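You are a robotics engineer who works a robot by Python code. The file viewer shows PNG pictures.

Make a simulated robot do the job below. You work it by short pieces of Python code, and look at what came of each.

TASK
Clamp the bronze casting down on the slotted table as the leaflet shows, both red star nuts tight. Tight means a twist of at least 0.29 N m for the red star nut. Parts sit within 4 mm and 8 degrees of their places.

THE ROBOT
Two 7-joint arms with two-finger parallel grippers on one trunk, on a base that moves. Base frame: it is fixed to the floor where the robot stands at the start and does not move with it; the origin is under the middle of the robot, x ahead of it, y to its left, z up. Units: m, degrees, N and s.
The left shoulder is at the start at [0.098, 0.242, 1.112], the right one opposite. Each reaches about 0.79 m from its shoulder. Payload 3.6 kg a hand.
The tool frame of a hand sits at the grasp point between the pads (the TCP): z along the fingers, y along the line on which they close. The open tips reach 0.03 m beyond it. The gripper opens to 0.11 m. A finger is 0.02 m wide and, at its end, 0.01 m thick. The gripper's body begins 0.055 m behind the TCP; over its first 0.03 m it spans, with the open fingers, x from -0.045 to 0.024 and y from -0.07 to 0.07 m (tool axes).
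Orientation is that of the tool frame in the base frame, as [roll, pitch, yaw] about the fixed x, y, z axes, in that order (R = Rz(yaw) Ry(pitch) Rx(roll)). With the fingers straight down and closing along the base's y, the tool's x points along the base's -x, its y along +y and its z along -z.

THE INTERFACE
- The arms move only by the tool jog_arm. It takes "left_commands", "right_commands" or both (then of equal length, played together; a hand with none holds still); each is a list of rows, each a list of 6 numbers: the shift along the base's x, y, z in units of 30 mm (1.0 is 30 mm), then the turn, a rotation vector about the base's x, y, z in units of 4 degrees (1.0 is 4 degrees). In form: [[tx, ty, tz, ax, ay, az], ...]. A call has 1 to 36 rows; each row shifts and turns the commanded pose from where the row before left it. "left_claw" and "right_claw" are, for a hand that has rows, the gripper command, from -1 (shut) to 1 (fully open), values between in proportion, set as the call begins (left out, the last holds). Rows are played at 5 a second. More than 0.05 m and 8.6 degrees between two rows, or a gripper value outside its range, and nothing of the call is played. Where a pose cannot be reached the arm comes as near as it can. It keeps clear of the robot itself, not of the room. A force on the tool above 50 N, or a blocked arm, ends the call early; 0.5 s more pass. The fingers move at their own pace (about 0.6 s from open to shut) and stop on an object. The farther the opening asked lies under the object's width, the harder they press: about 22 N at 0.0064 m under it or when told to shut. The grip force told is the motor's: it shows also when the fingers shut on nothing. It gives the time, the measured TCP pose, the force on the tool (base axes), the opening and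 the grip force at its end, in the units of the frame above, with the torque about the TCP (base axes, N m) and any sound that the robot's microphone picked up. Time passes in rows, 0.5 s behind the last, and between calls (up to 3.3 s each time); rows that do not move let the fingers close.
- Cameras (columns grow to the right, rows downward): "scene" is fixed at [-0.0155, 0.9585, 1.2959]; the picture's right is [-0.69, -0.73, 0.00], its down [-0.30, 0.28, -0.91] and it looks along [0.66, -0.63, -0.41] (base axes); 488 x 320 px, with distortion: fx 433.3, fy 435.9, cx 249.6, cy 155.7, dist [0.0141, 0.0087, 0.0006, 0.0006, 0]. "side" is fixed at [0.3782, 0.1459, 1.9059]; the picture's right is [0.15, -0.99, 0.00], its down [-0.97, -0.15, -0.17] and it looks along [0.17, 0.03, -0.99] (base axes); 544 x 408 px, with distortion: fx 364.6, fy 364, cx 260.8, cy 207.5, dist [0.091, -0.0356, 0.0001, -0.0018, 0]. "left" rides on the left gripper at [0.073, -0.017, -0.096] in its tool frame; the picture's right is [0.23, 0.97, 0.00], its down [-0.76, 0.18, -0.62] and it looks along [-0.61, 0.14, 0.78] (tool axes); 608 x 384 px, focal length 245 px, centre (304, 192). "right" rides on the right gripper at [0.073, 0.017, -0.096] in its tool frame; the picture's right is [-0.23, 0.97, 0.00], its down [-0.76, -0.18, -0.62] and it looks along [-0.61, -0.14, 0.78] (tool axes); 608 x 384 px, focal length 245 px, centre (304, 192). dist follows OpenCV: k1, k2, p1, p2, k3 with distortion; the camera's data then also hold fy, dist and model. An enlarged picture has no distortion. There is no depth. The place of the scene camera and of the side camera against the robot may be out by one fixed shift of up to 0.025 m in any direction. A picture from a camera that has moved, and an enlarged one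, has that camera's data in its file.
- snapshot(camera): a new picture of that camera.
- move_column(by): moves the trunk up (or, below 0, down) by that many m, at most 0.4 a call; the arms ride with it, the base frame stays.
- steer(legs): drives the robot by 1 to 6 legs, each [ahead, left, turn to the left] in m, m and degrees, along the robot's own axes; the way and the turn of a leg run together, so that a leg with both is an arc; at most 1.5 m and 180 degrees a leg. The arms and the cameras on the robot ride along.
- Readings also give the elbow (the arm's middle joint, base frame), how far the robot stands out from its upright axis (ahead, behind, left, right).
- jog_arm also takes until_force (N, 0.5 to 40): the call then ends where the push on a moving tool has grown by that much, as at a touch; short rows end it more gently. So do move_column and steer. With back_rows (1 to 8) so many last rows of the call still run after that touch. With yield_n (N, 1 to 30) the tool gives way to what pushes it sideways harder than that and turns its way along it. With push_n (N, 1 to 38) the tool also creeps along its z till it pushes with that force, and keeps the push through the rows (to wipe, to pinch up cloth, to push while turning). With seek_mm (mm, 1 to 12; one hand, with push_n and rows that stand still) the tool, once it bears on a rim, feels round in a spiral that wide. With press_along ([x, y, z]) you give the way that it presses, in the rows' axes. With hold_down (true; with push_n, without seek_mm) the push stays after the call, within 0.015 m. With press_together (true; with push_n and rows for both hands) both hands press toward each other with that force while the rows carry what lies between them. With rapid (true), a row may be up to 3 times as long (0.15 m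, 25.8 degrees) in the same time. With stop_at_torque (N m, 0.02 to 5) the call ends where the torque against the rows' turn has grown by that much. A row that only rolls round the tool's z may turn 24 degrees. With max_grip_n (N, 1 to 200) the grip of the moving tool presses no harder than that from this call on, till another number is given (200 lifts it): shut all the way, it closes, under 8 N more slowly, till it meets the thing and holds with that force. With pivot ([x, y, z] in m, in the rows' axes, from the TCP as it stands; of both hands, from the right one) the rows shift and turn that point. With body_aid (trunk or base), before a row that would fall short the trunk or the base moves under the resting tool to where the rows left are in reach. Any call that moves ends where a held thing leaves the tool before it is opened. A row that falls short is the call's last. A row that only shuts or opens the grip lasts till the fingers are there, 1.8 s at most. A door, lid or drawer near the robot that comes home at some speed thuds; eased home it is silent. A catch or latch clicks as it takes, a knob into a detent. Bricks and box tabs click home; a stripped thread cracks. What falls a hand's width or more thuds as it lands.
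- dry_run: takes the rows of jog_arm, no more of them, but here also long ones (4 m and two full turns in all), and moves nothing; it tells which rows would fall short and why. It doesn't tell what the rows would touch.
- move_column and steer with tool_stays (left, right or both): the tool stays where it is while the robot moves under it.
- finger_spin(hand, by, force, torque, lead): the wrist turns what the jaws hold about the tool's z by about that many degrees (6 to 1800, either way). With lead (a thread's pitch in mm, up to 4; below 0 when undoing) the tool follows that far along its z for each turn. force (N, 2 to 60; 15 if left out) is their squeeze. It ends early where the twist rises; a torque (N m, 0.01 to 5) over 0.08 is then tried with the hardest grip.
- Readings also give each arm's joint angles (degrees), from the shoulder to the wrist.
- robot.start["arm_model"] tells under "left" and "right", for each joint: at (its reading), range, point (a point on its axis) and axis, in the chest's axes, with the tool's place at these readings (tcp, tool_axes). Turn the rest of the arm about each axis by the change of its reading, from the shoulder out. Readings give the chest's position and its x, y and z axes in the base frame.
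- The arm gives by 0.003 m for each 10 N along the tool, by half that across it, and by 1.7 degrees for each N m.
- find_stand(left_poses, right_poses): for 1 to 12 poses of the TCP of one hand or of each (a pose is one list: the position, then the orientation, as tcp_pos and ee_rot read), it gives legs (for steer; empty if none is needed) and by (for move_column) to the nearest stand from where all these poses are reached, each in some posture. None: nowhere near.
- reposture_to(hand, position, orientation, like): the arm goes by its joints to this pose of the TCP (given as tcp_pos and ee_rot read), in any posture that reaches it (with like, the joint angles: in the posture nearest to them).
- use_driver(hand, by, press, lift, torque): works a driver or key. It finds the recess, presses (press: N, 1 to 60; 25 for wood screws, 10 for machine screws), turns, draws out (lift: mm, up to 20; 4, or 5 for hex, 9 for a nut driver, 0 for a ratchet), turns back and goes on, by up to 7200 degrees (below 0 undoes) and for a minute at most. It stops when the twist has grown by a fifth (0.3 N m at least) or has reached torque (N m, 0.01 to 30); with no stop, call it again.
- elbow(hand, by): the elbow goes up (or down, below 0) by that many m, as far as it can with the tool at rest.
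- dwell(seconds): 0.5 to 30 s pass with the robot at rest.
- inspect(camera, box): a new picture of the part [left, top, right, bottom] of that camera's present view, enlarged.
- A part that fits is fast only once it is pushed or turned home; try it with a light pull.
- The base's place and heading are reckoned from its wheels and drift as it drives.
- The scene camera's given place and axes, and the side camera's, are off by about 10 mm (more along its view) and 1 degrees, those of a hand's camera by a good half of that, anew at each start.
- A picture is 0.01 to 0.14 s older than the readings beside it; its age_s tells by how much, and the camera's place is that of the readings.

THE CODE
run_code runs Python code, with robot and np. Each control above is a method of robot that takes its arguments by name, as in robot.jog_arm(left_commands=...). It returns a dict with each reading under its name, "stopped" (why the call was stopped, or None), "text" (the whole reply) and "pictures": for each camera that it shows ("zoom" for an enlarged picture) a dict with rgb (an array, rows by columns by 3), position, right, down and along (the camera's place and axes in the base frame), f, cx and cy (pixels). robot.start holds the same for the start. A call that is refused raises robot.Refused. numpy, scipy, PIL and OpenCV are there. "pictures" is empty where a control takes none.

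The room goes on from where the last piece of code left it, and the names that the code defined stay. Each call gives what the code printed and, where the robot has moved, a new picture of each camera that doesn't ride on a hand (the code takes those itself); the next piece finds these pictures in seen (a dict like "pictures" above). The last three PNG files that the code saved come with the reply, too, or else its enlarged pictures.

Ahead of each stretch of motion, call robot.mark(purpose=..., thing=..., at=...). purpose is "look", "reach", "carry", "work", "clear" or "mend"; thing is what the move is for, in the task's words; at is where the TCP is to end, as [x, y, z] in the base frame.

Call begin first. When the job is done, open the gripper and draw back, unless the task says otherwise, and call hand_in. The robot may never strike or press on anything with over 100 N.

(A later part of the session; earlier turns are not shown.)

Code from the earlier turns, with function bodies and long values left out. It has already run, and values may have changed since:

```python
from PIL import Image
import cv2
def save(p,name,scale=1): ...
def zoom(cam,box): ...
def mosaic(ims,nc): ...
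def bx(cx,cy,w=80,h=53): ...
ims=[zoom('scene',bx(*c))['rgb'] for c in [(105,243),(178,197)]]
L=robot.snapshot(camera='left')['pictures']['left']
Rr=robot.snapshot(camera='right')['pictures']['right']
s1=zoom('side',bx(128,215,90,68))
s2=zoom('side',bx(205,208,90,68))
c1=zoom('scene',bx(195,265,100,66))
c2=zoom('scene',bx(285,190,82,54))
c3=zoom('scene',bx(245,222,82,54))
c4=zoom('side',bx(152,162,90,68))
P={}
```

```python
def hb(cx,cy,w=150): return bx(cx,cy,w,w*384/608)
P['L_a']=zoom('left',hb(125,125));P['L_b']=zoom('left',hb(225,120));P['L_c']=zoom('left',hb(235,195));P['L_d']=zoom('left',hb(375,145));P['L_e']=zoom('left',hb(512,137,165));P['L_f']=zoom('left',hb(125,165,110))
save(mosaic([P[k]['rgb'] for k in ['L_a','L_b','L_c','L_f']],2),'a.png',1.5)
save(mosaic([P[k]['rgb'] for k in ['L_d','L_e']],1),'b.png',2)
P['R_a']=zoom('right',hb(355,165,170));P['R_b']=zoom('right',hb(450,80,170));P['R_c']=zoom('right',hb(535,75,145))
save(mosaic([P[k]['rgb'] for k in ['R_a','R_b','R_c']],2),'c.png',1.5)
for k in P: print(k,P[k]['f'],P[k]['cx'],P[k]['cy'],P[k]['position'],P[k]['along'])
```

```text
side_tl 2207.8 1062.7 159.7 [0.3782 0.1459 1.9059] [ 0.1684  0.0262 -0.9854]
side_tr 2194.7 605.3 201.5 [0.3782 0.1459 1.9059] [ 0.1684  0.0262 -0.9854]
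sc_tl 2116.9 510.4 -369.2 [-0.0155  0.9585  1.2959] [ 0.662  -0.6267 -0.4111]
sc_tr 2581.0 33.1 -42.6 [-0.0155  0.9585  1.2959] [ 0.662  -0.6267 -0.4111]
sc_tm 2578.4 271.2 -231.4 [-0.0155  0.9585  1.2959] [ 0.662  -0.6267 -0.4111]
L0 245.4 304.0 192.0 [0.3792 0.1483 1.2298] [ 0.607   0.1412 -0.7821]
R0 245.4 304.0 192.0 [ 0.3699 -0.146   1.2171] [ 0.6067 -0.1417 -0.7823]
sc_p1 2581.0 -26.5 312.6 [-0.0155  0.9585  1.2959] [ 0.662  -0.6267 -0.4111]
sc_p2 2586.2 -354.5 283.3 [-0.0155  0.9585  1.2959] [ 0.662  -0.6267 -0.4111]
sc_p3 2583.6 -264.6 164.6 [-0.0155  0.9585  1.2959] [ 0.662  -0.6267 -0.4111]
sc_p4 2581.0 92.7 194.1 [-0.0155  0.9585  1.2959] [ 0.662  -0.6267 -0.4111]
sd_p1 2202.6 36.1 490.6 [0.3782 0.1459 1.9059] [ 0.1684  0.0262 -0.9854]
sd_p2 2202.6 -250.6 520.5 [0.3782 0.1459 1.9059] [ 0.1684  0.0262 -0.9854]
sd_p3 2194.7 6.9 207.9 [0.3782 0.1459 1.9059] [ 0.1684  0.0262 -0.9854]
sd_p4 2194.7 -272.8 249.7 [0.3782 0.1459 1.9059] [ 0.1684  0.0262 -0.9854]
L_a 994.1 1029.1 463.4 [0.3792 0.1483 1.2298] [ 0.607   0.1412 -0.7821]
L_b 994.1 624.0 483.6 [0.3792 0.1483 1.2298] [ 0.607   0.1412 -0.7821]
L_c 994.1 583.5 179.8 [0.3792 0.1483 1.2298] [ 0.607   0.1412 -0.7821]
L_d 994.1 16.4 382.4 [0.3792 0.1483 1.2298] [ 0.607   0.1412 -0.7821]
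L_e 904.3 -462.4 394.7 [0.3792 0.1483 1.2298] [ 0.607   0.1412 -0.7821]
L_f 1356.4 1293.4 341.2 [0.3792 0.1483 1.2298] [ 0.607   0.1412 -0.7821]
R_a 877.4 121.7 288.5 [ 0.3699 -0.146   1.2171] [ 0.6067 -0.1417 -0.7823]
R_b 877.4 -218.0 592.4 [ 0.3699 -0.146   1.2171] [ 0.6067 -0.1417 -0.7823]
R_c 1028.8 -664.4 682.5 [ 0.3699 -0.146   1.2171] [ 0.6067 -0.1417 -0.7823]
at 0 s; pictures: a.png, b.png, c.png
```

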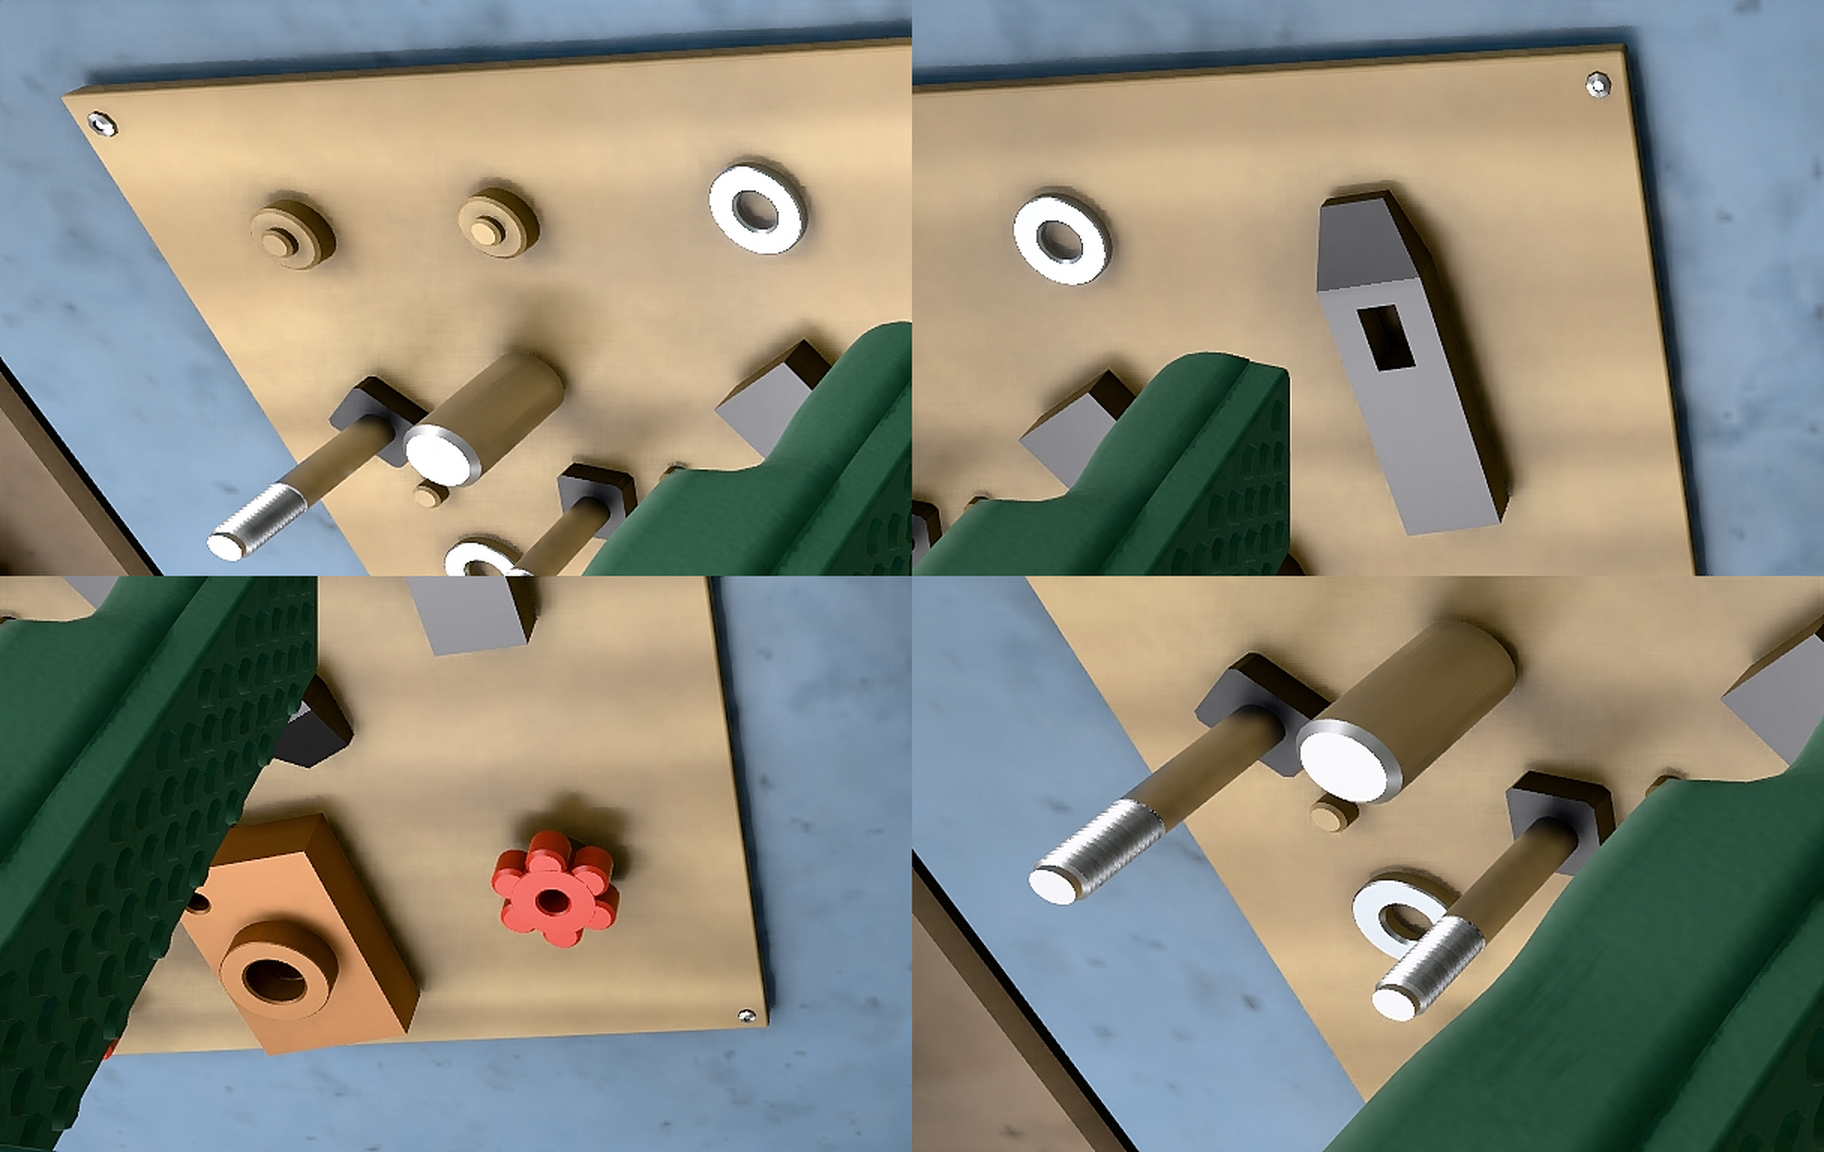

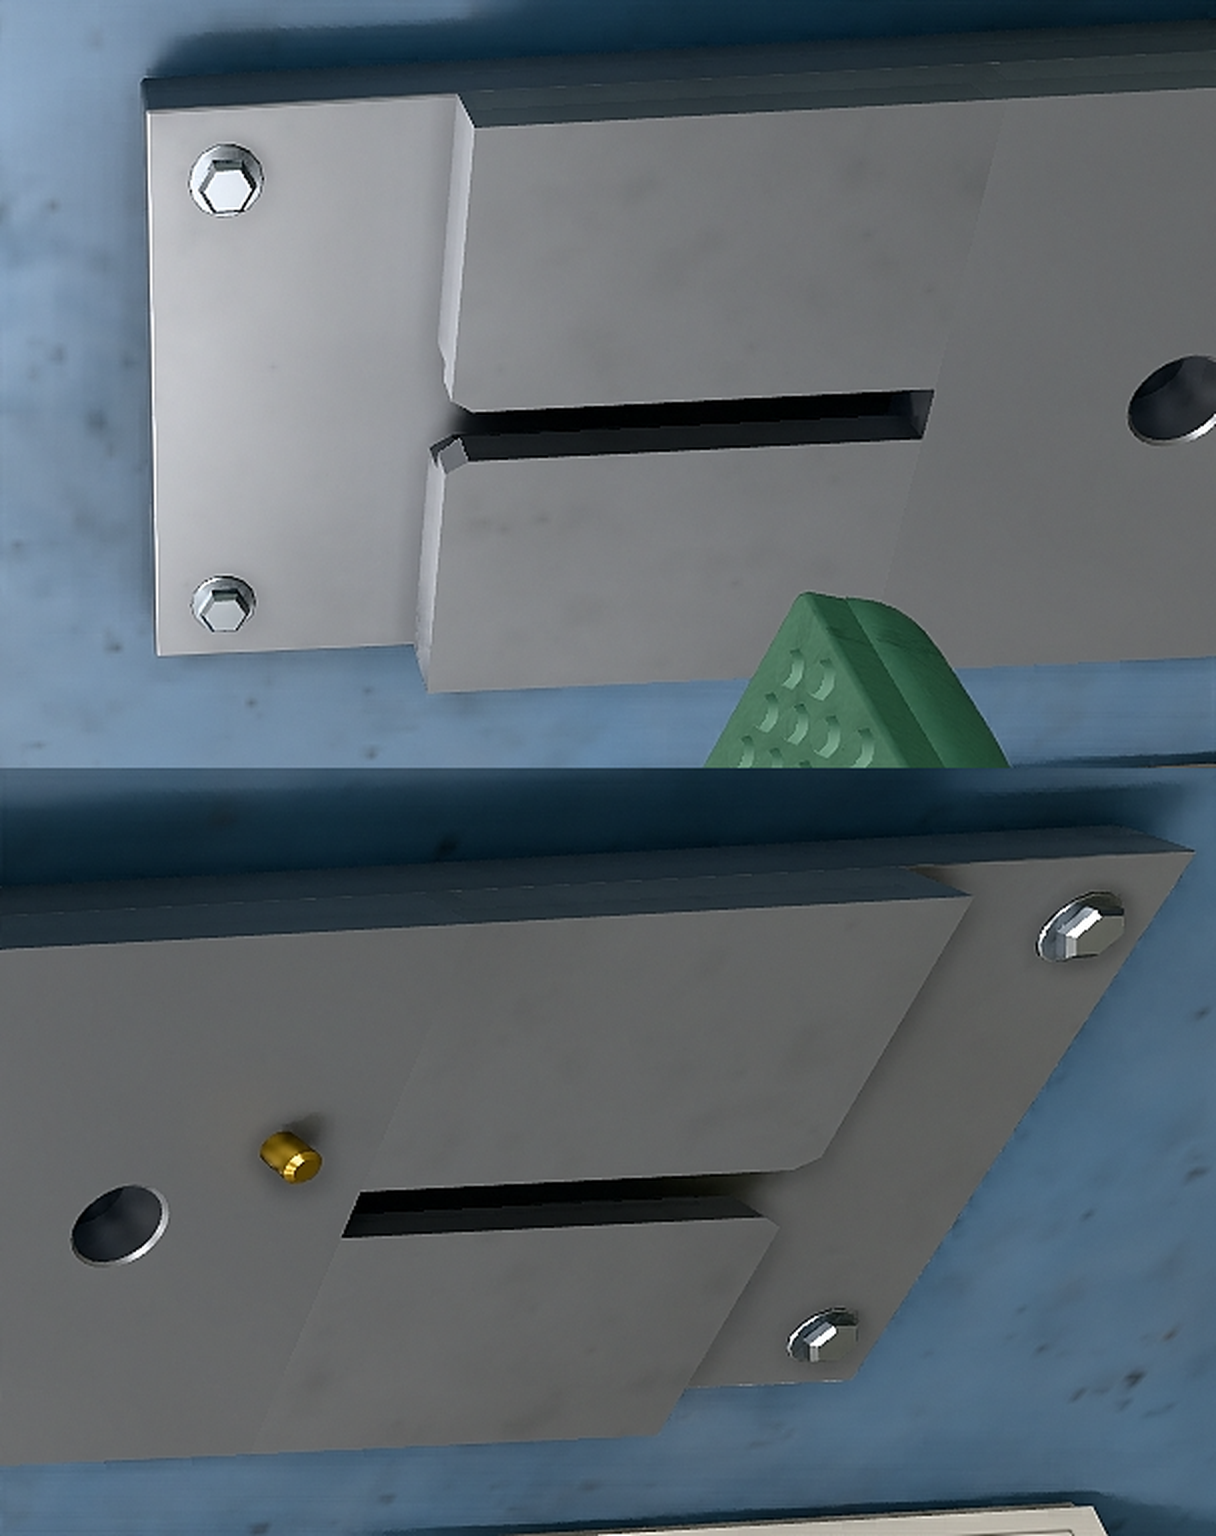

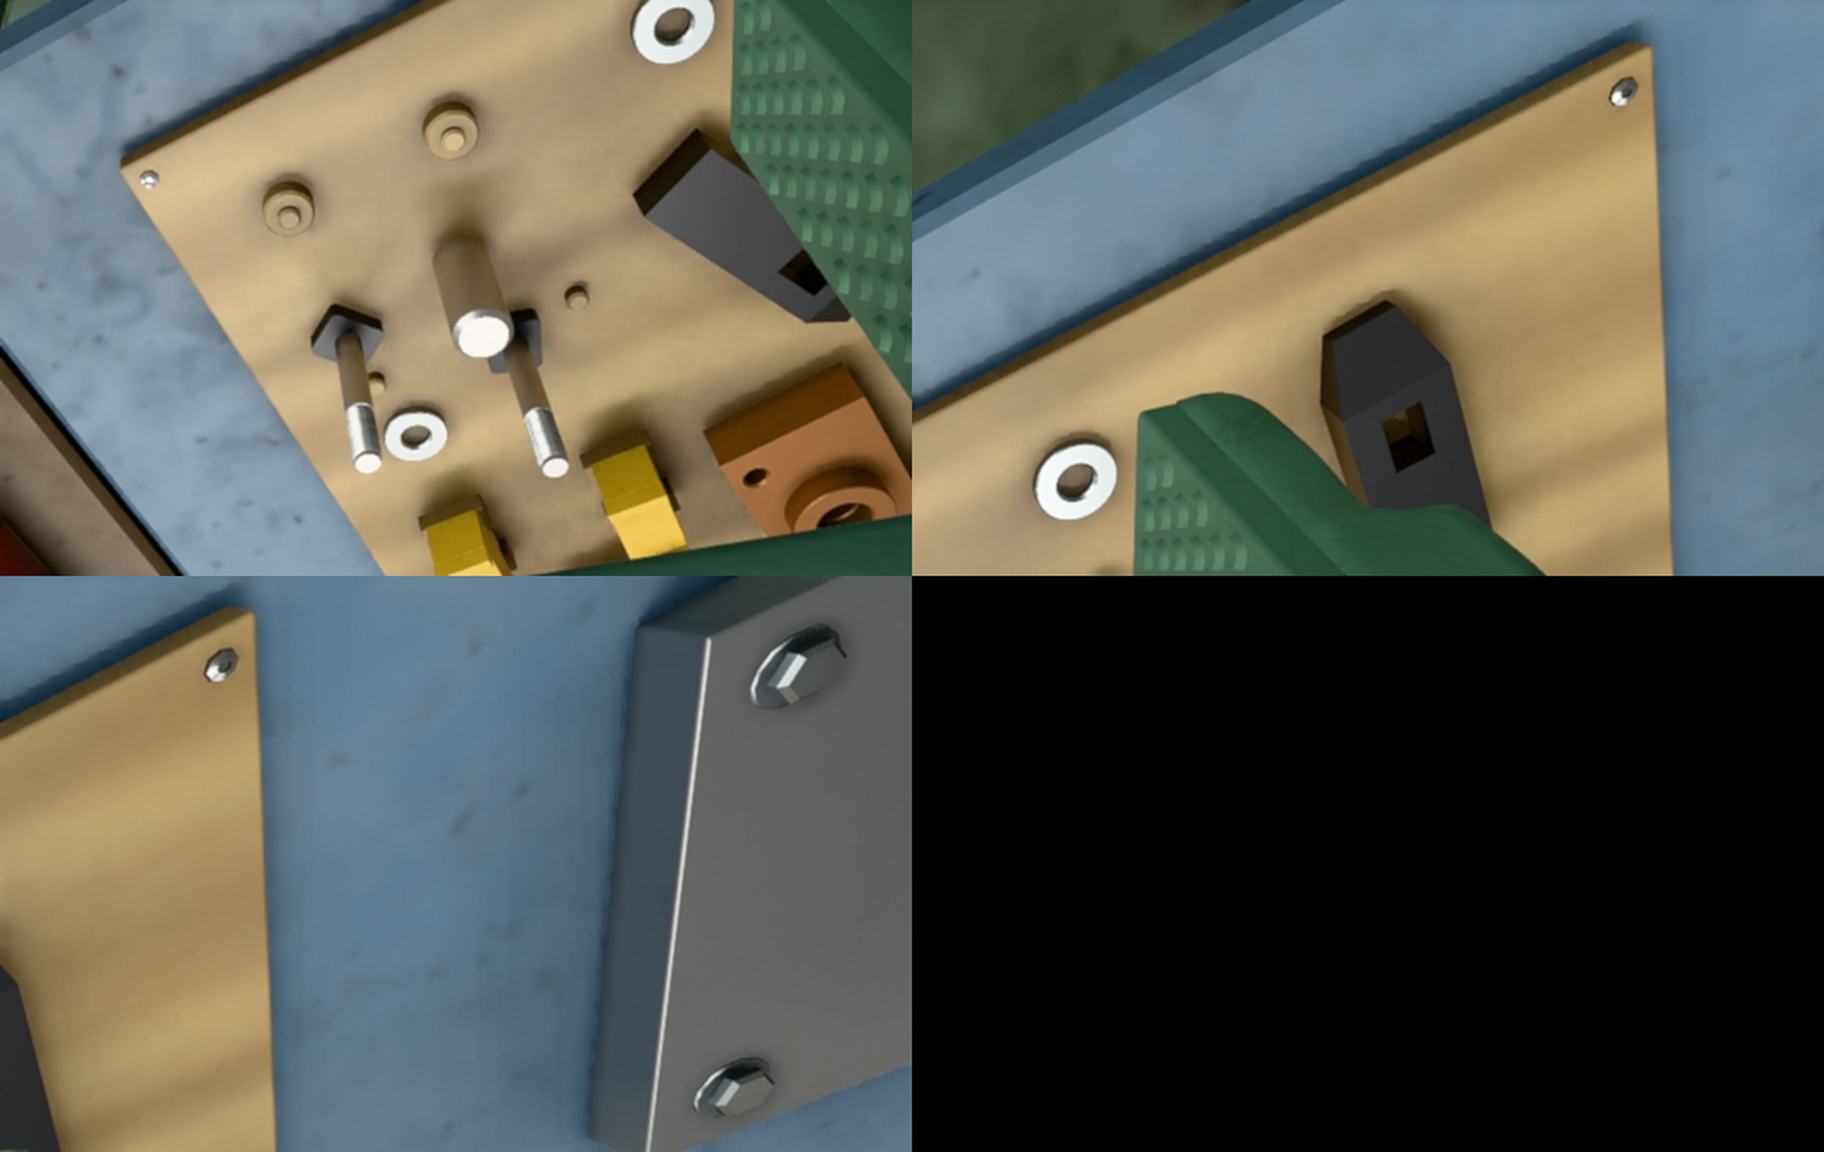

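```python
from scipy.spatial.transform import Rotation as Rot
from scipy.optimize import least_squares
np.set_printoptions(precision=4,suppress=True,linewidth=160)
def eul(e): return Rot.from_euler('xyz',e,degrees=True).as_matrix()
st=robot.start
for k in P:
    P[k]['cam']={'si':'side','sd':'side','sc':'scene'}.get(k[:2],'left' if k[0]=='L' else 'right')
OBS=[]
def add(pic,off,s,**kw):
    for n,(u,v) in kw.items(): OBS.append((pic,n,(u-off[0])/s,(v-off[1])/s))
add('sc_p2',(976,0),2,bNR=(1887,286),pin=(1504,146),boltA=(1347,23),w1=(1568,477),peg1=(1663,349),peg2=(1730,274),peg3=(1308,324),peg4=(1411,229))
add('sc_p3',(976,642),2,bNL=(1670,1193),w1=(1745,882),s1L=(1210,924),s1R=(1248,876),s2L=(1587,801),s2R=(1568,754))
add('sc_p4',(0,642),2,bFL=(150,956),nut1=(576,851))
add('sc_p1',(0,0),2,nut1=(337,445),nut2=(488,166),boss=(434,257),chole=(572,293),cFL=(228,315),cFR=(296,243),cNL=(576,364),cNR=(634,289))
add('sd_p1',(0,0),1.75,bFL=(101,171),nut1=(337,387),boss=(680,258),chole=(769,352),cFL=(538,155),cFR=(721,105),cNL=(627,442),cNR=(813,390))
add('sd_p2',(952,0),1.75,bFR=(1641,87),nut2=(1432,190))
add('sd_p3',(0,717.5),1.75,s1L=(301,953),s1R=(402,931),s2L=(713,1077),s2R=(798,1016))
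add('sd_p4',(952,717.5),1.75,bNR=(1791,1331),pin=(1507,1056),boltA=(1489,890),boltB=(1704,979),w1=(1183,1295),w2=(1579,847),peg1=(1445,1261),peg2=(1653,1233),peg3=(1338,982),peg4=(1609,947))
add('L_a',(0,0),1.5,bNR=(102,124),w1=(755,209),peg1=(484,233),peg2=(275,242),s2R=(715,408),s2L=(784,362))
add('L_b',(912,0),1.5,bNL=(1598,85),w1=(1060,240),s1L=(1501,523),s1R=(1408,535))
add('L_c',(0,576),1.5,bFL=(747,1016),nut1=(553,901),boss=(274,982),cNL=(305,851),cFL=(407,1033),cFR=(269,1055))
add('L_f',(912,576),1.5,pin=(1344,765),boltB=(1053,885),boltA=(1394,1003),w2=(1403,921),peg4=(1326,819))
add('L_d',(0,0),2,tNR=(475,127),tFR=(428,693),uNR=(147,112),uFR=(158,656),sRN=(934,390),sRF=(922,438),hNR=(227,190),hFR=(223,613))
add('L_e',(0,768),2,tNL=(972,896),tFL=(661,1434),uNL=(1195,851),uFL=(853,1380),sLN=(359,1192),sLF=(341,1238),hole=(120,1225),dowel=(305,1167),hNL=(1100,932),hFL=(838,1342))
add('side_tl',(0,0),1.5,uFL=(78,185),uNL=(97,601),tFL=(246,148),tNL=(271,572),sLF=(581,297),sLN=(583,334),hole=(750,293),dowel=(652,360),hFL=(122,224),hNL=(139,547))
add('side_tr',(816,0),1.5,hole=(884,356),sRF=(1051,317),sRN=(1054,353),tFR=(1348,89),uFR=(1545,82),hFR=(1500,128))
add('sc_tl',(0,0),1.5,uFL=(32,288),tFL=(203,70),tNL=(695,256),hFL=(128,246),hNL=(517,408))
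add('sc_tr',(816,0),1.5,tFR=(947,75),uFR=(1059,51),uNR=(1526,168),tNR=(1440,203),hFR=(1080,66),hNR=(1449,159),sRF=(971,309),sRN=(1017,321),hole=(879,422),dowel=(883,465))
add('sc_tm',(0,615),1.5,hole=(419,753),dowel=(425,795),sLF=(269,863),sLN=(317,879))
add('R_a',(0,0),1.5,bNR=(149,180),peg2=(289,217),peg1=(453,140),pin=(484,336),boltB=(368,463),boltA=(555,467),w2=(416,435),w1=(674,25),peg3=(578,299),s2R=(646,217),s2L=(711,149),cNR=(722,467),cNL=(863,397),chole=(755,478))
add('R_b',(912,0),1.5,bNL=(1624,92),w1=(1076,481))
add('R_c',(0,576),1.5,bNL=(221,666),uNR=(709,638),hNR=(818,667),hFR=(746,1094))
CAL={c:np.zeros(7) for c in ['scene','side','left','right']}  # dt (cam axes), rotvec (cam axes), df
def nomR(p):
    M=np.array([p['right'],p['down'],p['along']]).T
    U,_,V=np.linalg.svd(M); return U@V
def campose(p,cal=None):
    c=(cal or CAL)[p['cam']]
    if 'Rn' not in p: p['Rn']=nomR(p)
    R=p['Rn']
    return np.array(p['position'])+R@c[:3], R@Rot.from_rotvec(c[3:6]).as_matrix(), p['f']*(1+c[6])
def proj(p,X,cal=None):
    t,R,f=campose(p,cal); Y=(np.asarray(X)-t)@R
    return np.stack([p['cx']+f*Y[...,0]/Y[...,2],p['cy']+f*Y[...,1]/Y[...,2]],-1)
def ray(p,u,v,cal=None):
    t,R,f=campose(p,cal); d=R@np.array([(u-p['cx'])/f,(v-p['cy'])/f,1]); return t,d/np.linalg.norm(d)
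def onz(p,u,v,z):
    t,d=ray(p,u,v); return t+d*(z-t[2])/d[2]
def tri(rs):
    A=np.zeros((3,3));b=np.zeros(3)
    for t,d in rs:
        M=np.eye(3)-np.outer(d,d);A+=M;b+=M@t
    return np.linalg.solve(A,b)
names=sorted({o[1] for o in OBS if len({P[q[0]]['cam'] for q in OBS if q[1]==o[1]})>1})
X0={n:tri([ray(P[o[0]],o[2],o[3]) for o in OBS if o[1]==n]) for n in names}
cams=['scene','side','left','right']
levels=[['bNR','bNL','bFL'],['tNR','tFR','tNL','tFL','sRN','sRF','sLN','sLF','hole'],['uNR','uFR','uNL','uFL'],['hNR','hFR','hNL','hFL'],['cFL','cFR','cNL','cNR','chole'],['w1','w2'],['s1L','s1R','s2L','s2R'],['nut1','nut2']]
def unpack(x):
    cal={c:x[7*i:7*i+7] for i,c in enumerate(cams)}
    X={n:x[28+3*i:31+3*i] for i,n in enumerate(names)}
    return cal,X
def res(x):
    cal,X=unpack(x); r=[]
    for pic,n,u,v in OBS:
        if n in X: r+=list((proj(P[pic],X[n],cal)-[u,v])/0.6)
    for c in cams:
        s=[.015]*3+[.017]*3+[.002] if c in('scene','side') else [.004]*3+[.008]*3+[.002]
        r+=list(cal[c]/s)
    for g in levels:
        z=np.array([X[n][2] for n in g]); r+=list((z-z.mean())/0.0002)
    return np.array(r)
x0=np.concatenate([np.zeros(28)]+[X0[n] for n in names])
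sol=least_squares(res,x0,x_scale=0.001,loss='soft_l1',f_scale=2)
cal,X=unpack(sol.x)
for c in cams: print(c,cal[c][:3]*1000,np.degrees(cal[c][3:6]),cal[c][6])
for n in names: print(n,X[n]*1000)
e=[(np.linalg.norm(proj(P[p],X[n],cal)-[u,v]),p,n) for p,n,u,v in OBS if n in X]
print(np.sqrt(np.mean([a[0]**2 for a in e])),sorted(e)[-8:])
CAL.update({c:cal[c].copy() for c in cams})
```

```text
scene [-1.7991 -4.8953 -6.0483] [-0.3998  0.5862  0.0944] -0.0005680203724910362
side [ 5.5493 -4.7417  4.2237] [ 0.5463 -0.1081  0.1162] -0.00033143253882847164
left [ 0.6476 -4.3704 -6.3519] [0.3666 0.2243 0.4007] 0.0018661131469693856
right [2.1902 3.4105 5.8708] [-0.9023 -0.0132  0.0976] -0.00044655363667720117
bFL [788.3427 194.4061 811.0594]
bNL [496.2513 109.626  811.0704]
bNR [ 587.6262 -206.3981  811.1162]
boltA [681.7786 -90.2211 886.4517]
boltB [ 665.9894 -150.3468  886.1813]
boss [775.442   24.4155 844.4211]
cFL [804.8093  68.3878 832.1913]
cFR [828.2394  17.5363 832.1807]
cNL [722.8894  31.2533 832.2846]
cNR [746.021  -19.4601 832.3768]
chole [755.3669  -6.0695 832.2492]
dowel [489.5133 465.9011 852.0307]
hFL [510.1611 656.4181 826.1796]
hFR [626.3123 256.608  825.9292]
hNL [406.3564 626.2193 826.1805]
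hNR [522.0872 226.8976 826.1685]
hole [516.3522 441.7124 840.3786]
nut1 [725.1424 116.156  834.4794]
nut2 [828.6682 -59.0547 834.4819]
peg1 [ 591.0542 -104.2339  821.4885]
peg2 [ 607.5752 -161.9918  821.0134]
peg3 [668.4835 -65.9885 815.7908]
peg4 [ 691.0297 -142.8614  815.9683]
pin [ 642.8894 -105.8604  860.3407]
s1L [628.1026  97.6819 826.1734]
s1R [638.9623  69.8003 826.1652]
s2L [610.5119 -23.7002 826.2709]
s2R [631.1146 -45.0874 826.3038]
sLF [507.0461 495.8422 840.3374]
sLN [495.4081 492.489  840.2842]
sRF [537.4814 390.5646 840.2987]
sRN [525.8963 387.1123 840.4209]
tFL [538.7903 615.0166 840.4185]
tFR [628.1667 307.5675 840.3481]
tNL [404.644  575.6277 840.2122]
tNR [493.5602 268.5273 840.2267]
uFL [520.7571 676.8728 819.9507]
uFR [645.4778 245.3013 819.974 ]
uNL [387.126  638.1121 819.9004]
uNR [512.2539 206.628  819.977 ]
w1 [570.5965 -32.517  815.2441]
w2 [ 718.6472 -131.4131  815.3785]
0.6705870923812891 [(np.float64(1.250252327715308), 'R_a', 'cNR'), (np.float64(1.2885145394328246), 'side_tl', 'dowel'), (np.float64(1.30613755902462), 'L_f', 'w2'), (np.float64(1.347243163025661), 'R_a', 'peg3'), (np.float64(1.3699399410435182), 'sc_p2', 'peg4'), (np.float64(1.4229580370602628), 'L_d', 'hNR'), (np.float64(1.714334856327505), 'sc_tl', 'hFL'), (np.float64(1.8343403983074442), 'sd_p4', 'w2')]
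at 0 s; pictures: none, as the robot has not moved
```

```python
P['lf1']=zoom('scene',bx(178,197,100,66)); P['lf1']['cam']='scene'
P['lf2']=zoom('scene',bx(178,197,82,54)); P['lf2']['cam']='scene'
P['lf3']=c4; c4['cam']='side'
save(P['lf1'],'a.png',3)
P['lf4']=zoom('left',hb(535,213,102)); P['lf4']['cam']='left'
P['lf5']=zoom('left',hb(455,213,102)); P['lf5']['cam']='left'
save(mosaic([P['lf4']['rgb'][::-1,::-1],P['lf5']['rgb'][::-1,::-1]],1),'b.png',2)
```

```text
at 0 s; pictures: a.png, b.png
```

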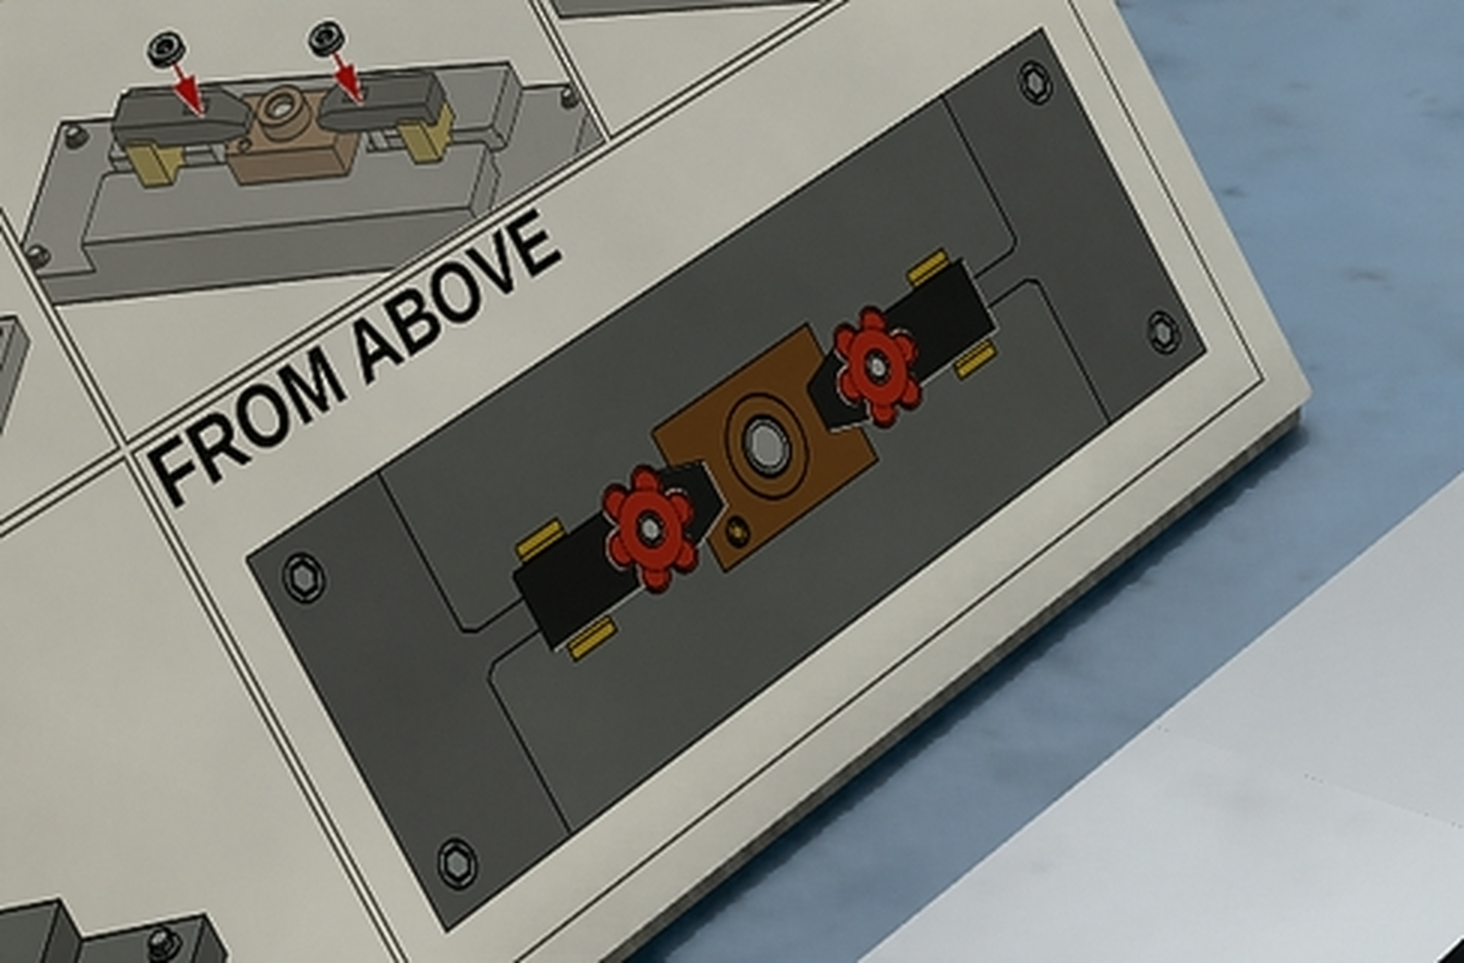

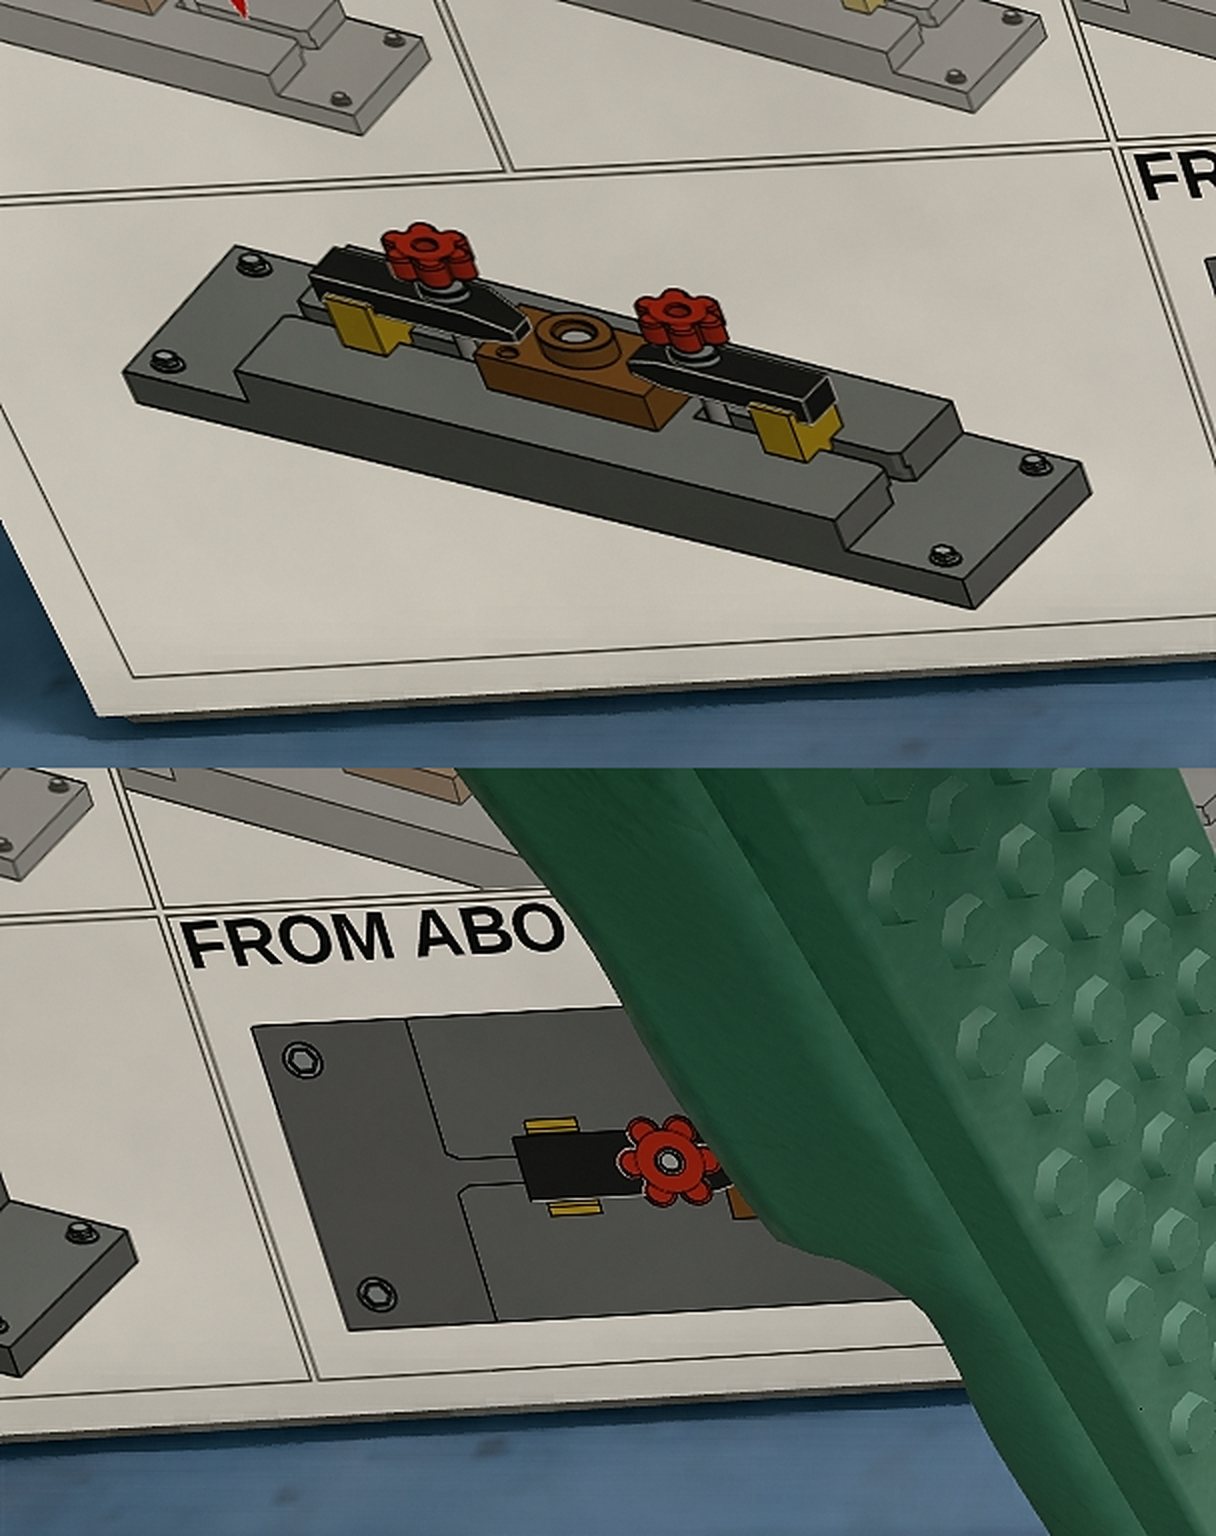

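```python
src=np.float32([(246,557),(1042,28),(1205,352),(447,931)])/3-0.5
S=4
dst=np.float32([(-225,-70),(225,-70),(225,70),(-225,70)])*S+np.float32([240*S,80*S])-0.5
H=cv2.getPerspectiveTransform(src,dst)
im=cv2.warpPerspective(P['lf1']['rgb'],H,(480*S,160*S),flags=cv2.INTER_CUBIC)
im=np.clip(im*1.7,0,255).astype(np.uint8)
for v in range(-220,221,10):
    cv2.line(im,((240+v)*S,0),((240+v)*S,14 if v%50 else 30),(0,0,255),1)
save(im,'a.png')
th=np.arctan2(-(X['tFL']+X['tNL']-X['tFR']-X['tNR'])[0],(X['tFL']+X['tNL']-X['tFR']-X['tNR'])[1])
print(np.degrees(th))
def Rz(d): return Rot.from_euler('z',d,degrees=True).as_matrix()
C0=np.mean([X[n] for n in ['tFL','tNL','tFR','tNR','sRN','sRF','sLN','sLF','hole']],0)
print(C0)
for n in names: print(n,np.round((X[n]-C0)@Rz(np.degrees(th))*1000,1))
def crop(p,c,w,s):
    x0=int(c[0]-w/2);y0=int(c[1]-w/2)
    return np.array(Image.fromarray(p['rgb']).crop((x0,y0,x0+w,y0+w)).resize((w*s,w*s),Image.BICUBIC))
def gam(a,g=0.6): return (255*(a/255.)**g).astype(np.uint8)
P['sc_b']=zoom('scene',bx(345,122,82,54));P['sc_b']['cam']='scene'
P['sc_m']=zoom('scene',bx(205,257,82,54));P['sc_m']['cam']='scene'
save(gam(mosaic([crop(P['sc_p1'],(352,110),170,5),crop(P['sc_b'],(262,160),200,4)],2)),'b.png')
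save(gam(crop(P['sc_m'],(244,160),160,6),0.4),'c.png')
```

```text
16.178468449838387
[0.5164 0.4416 0.8403]
bFL [ 192.3 -313.2  -29.3]
bNL [-111.8 -313.2  -29.3]
bNR [-112.1 -642.2  -29.2]
boltA [  10.7 -556.9   46.1]
boltB [ -21.2 -610.2   45.9]
boss [ 132.6 -472.9    4.1]
cFL [ 173.  -438.8   -8.1]
cFR [ 181.4 -494.2   -8.1]
cNL [  84.  -451.6   -8. ]
cNR [  92.1 -506.8   -7.9]
chole [ 104.8 -496.5   -8.1]
dowel [-19.   30.8  11.7]
hFL [ 53.9 208.  -14.1]
hFR [  54.  -208.3  -14.4]
hNL [-54.2 208.  -14.1]
hNR [ -54.3 -207.8  -14.2]
hole [0.  0.1 0.1]
nut1 [ 109.8 -370.7   -5.8]
nut2 [ 160.4 -567.8   -5.8]
peg1 [ -80.4 -545.   -18.8]
peg2 [ -80.6 -605.1  -19.3]
peg3 [   4.7 -529.9  -24.5]
peg4 [   4.9 -610.   -24.4]
pin [ -31. -561.   20.]
s1L [  11.5 -361.4  -14.2]
s1R [  14.1 -391.2  -14.2]
s2L [ -39.2 -473.1  -14.1]
s2R [ -25.4 -499.4  -14. ]
sLF [ 6.2 54.7  0. ]
sLN [-6.  54.7 -0. ]
sRF [  6.1 -54.9  -0. ]
sRN [ -6.  -55.    0.1]
tFL [ 69.8 160.3   0.1]
tFR [  70.  -159.9    0. ]
tNL [-70.  159.8  -0.1]
tNR [ -70.1 -159.9   -0.1]
uFL [ 69.8 224.7 -20.4]
uFR [  69.3 -224.5  -20.4]
uNL [-69.4 224.7 -20.4]
uNR [ -69.4 -224.5  -20.3]
w1 [ -80.  -470.5  -25.1]
w2 [  34.6 -606.7  -24.9]
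at 0 s; pictures: a.png, b.png, c.png
```

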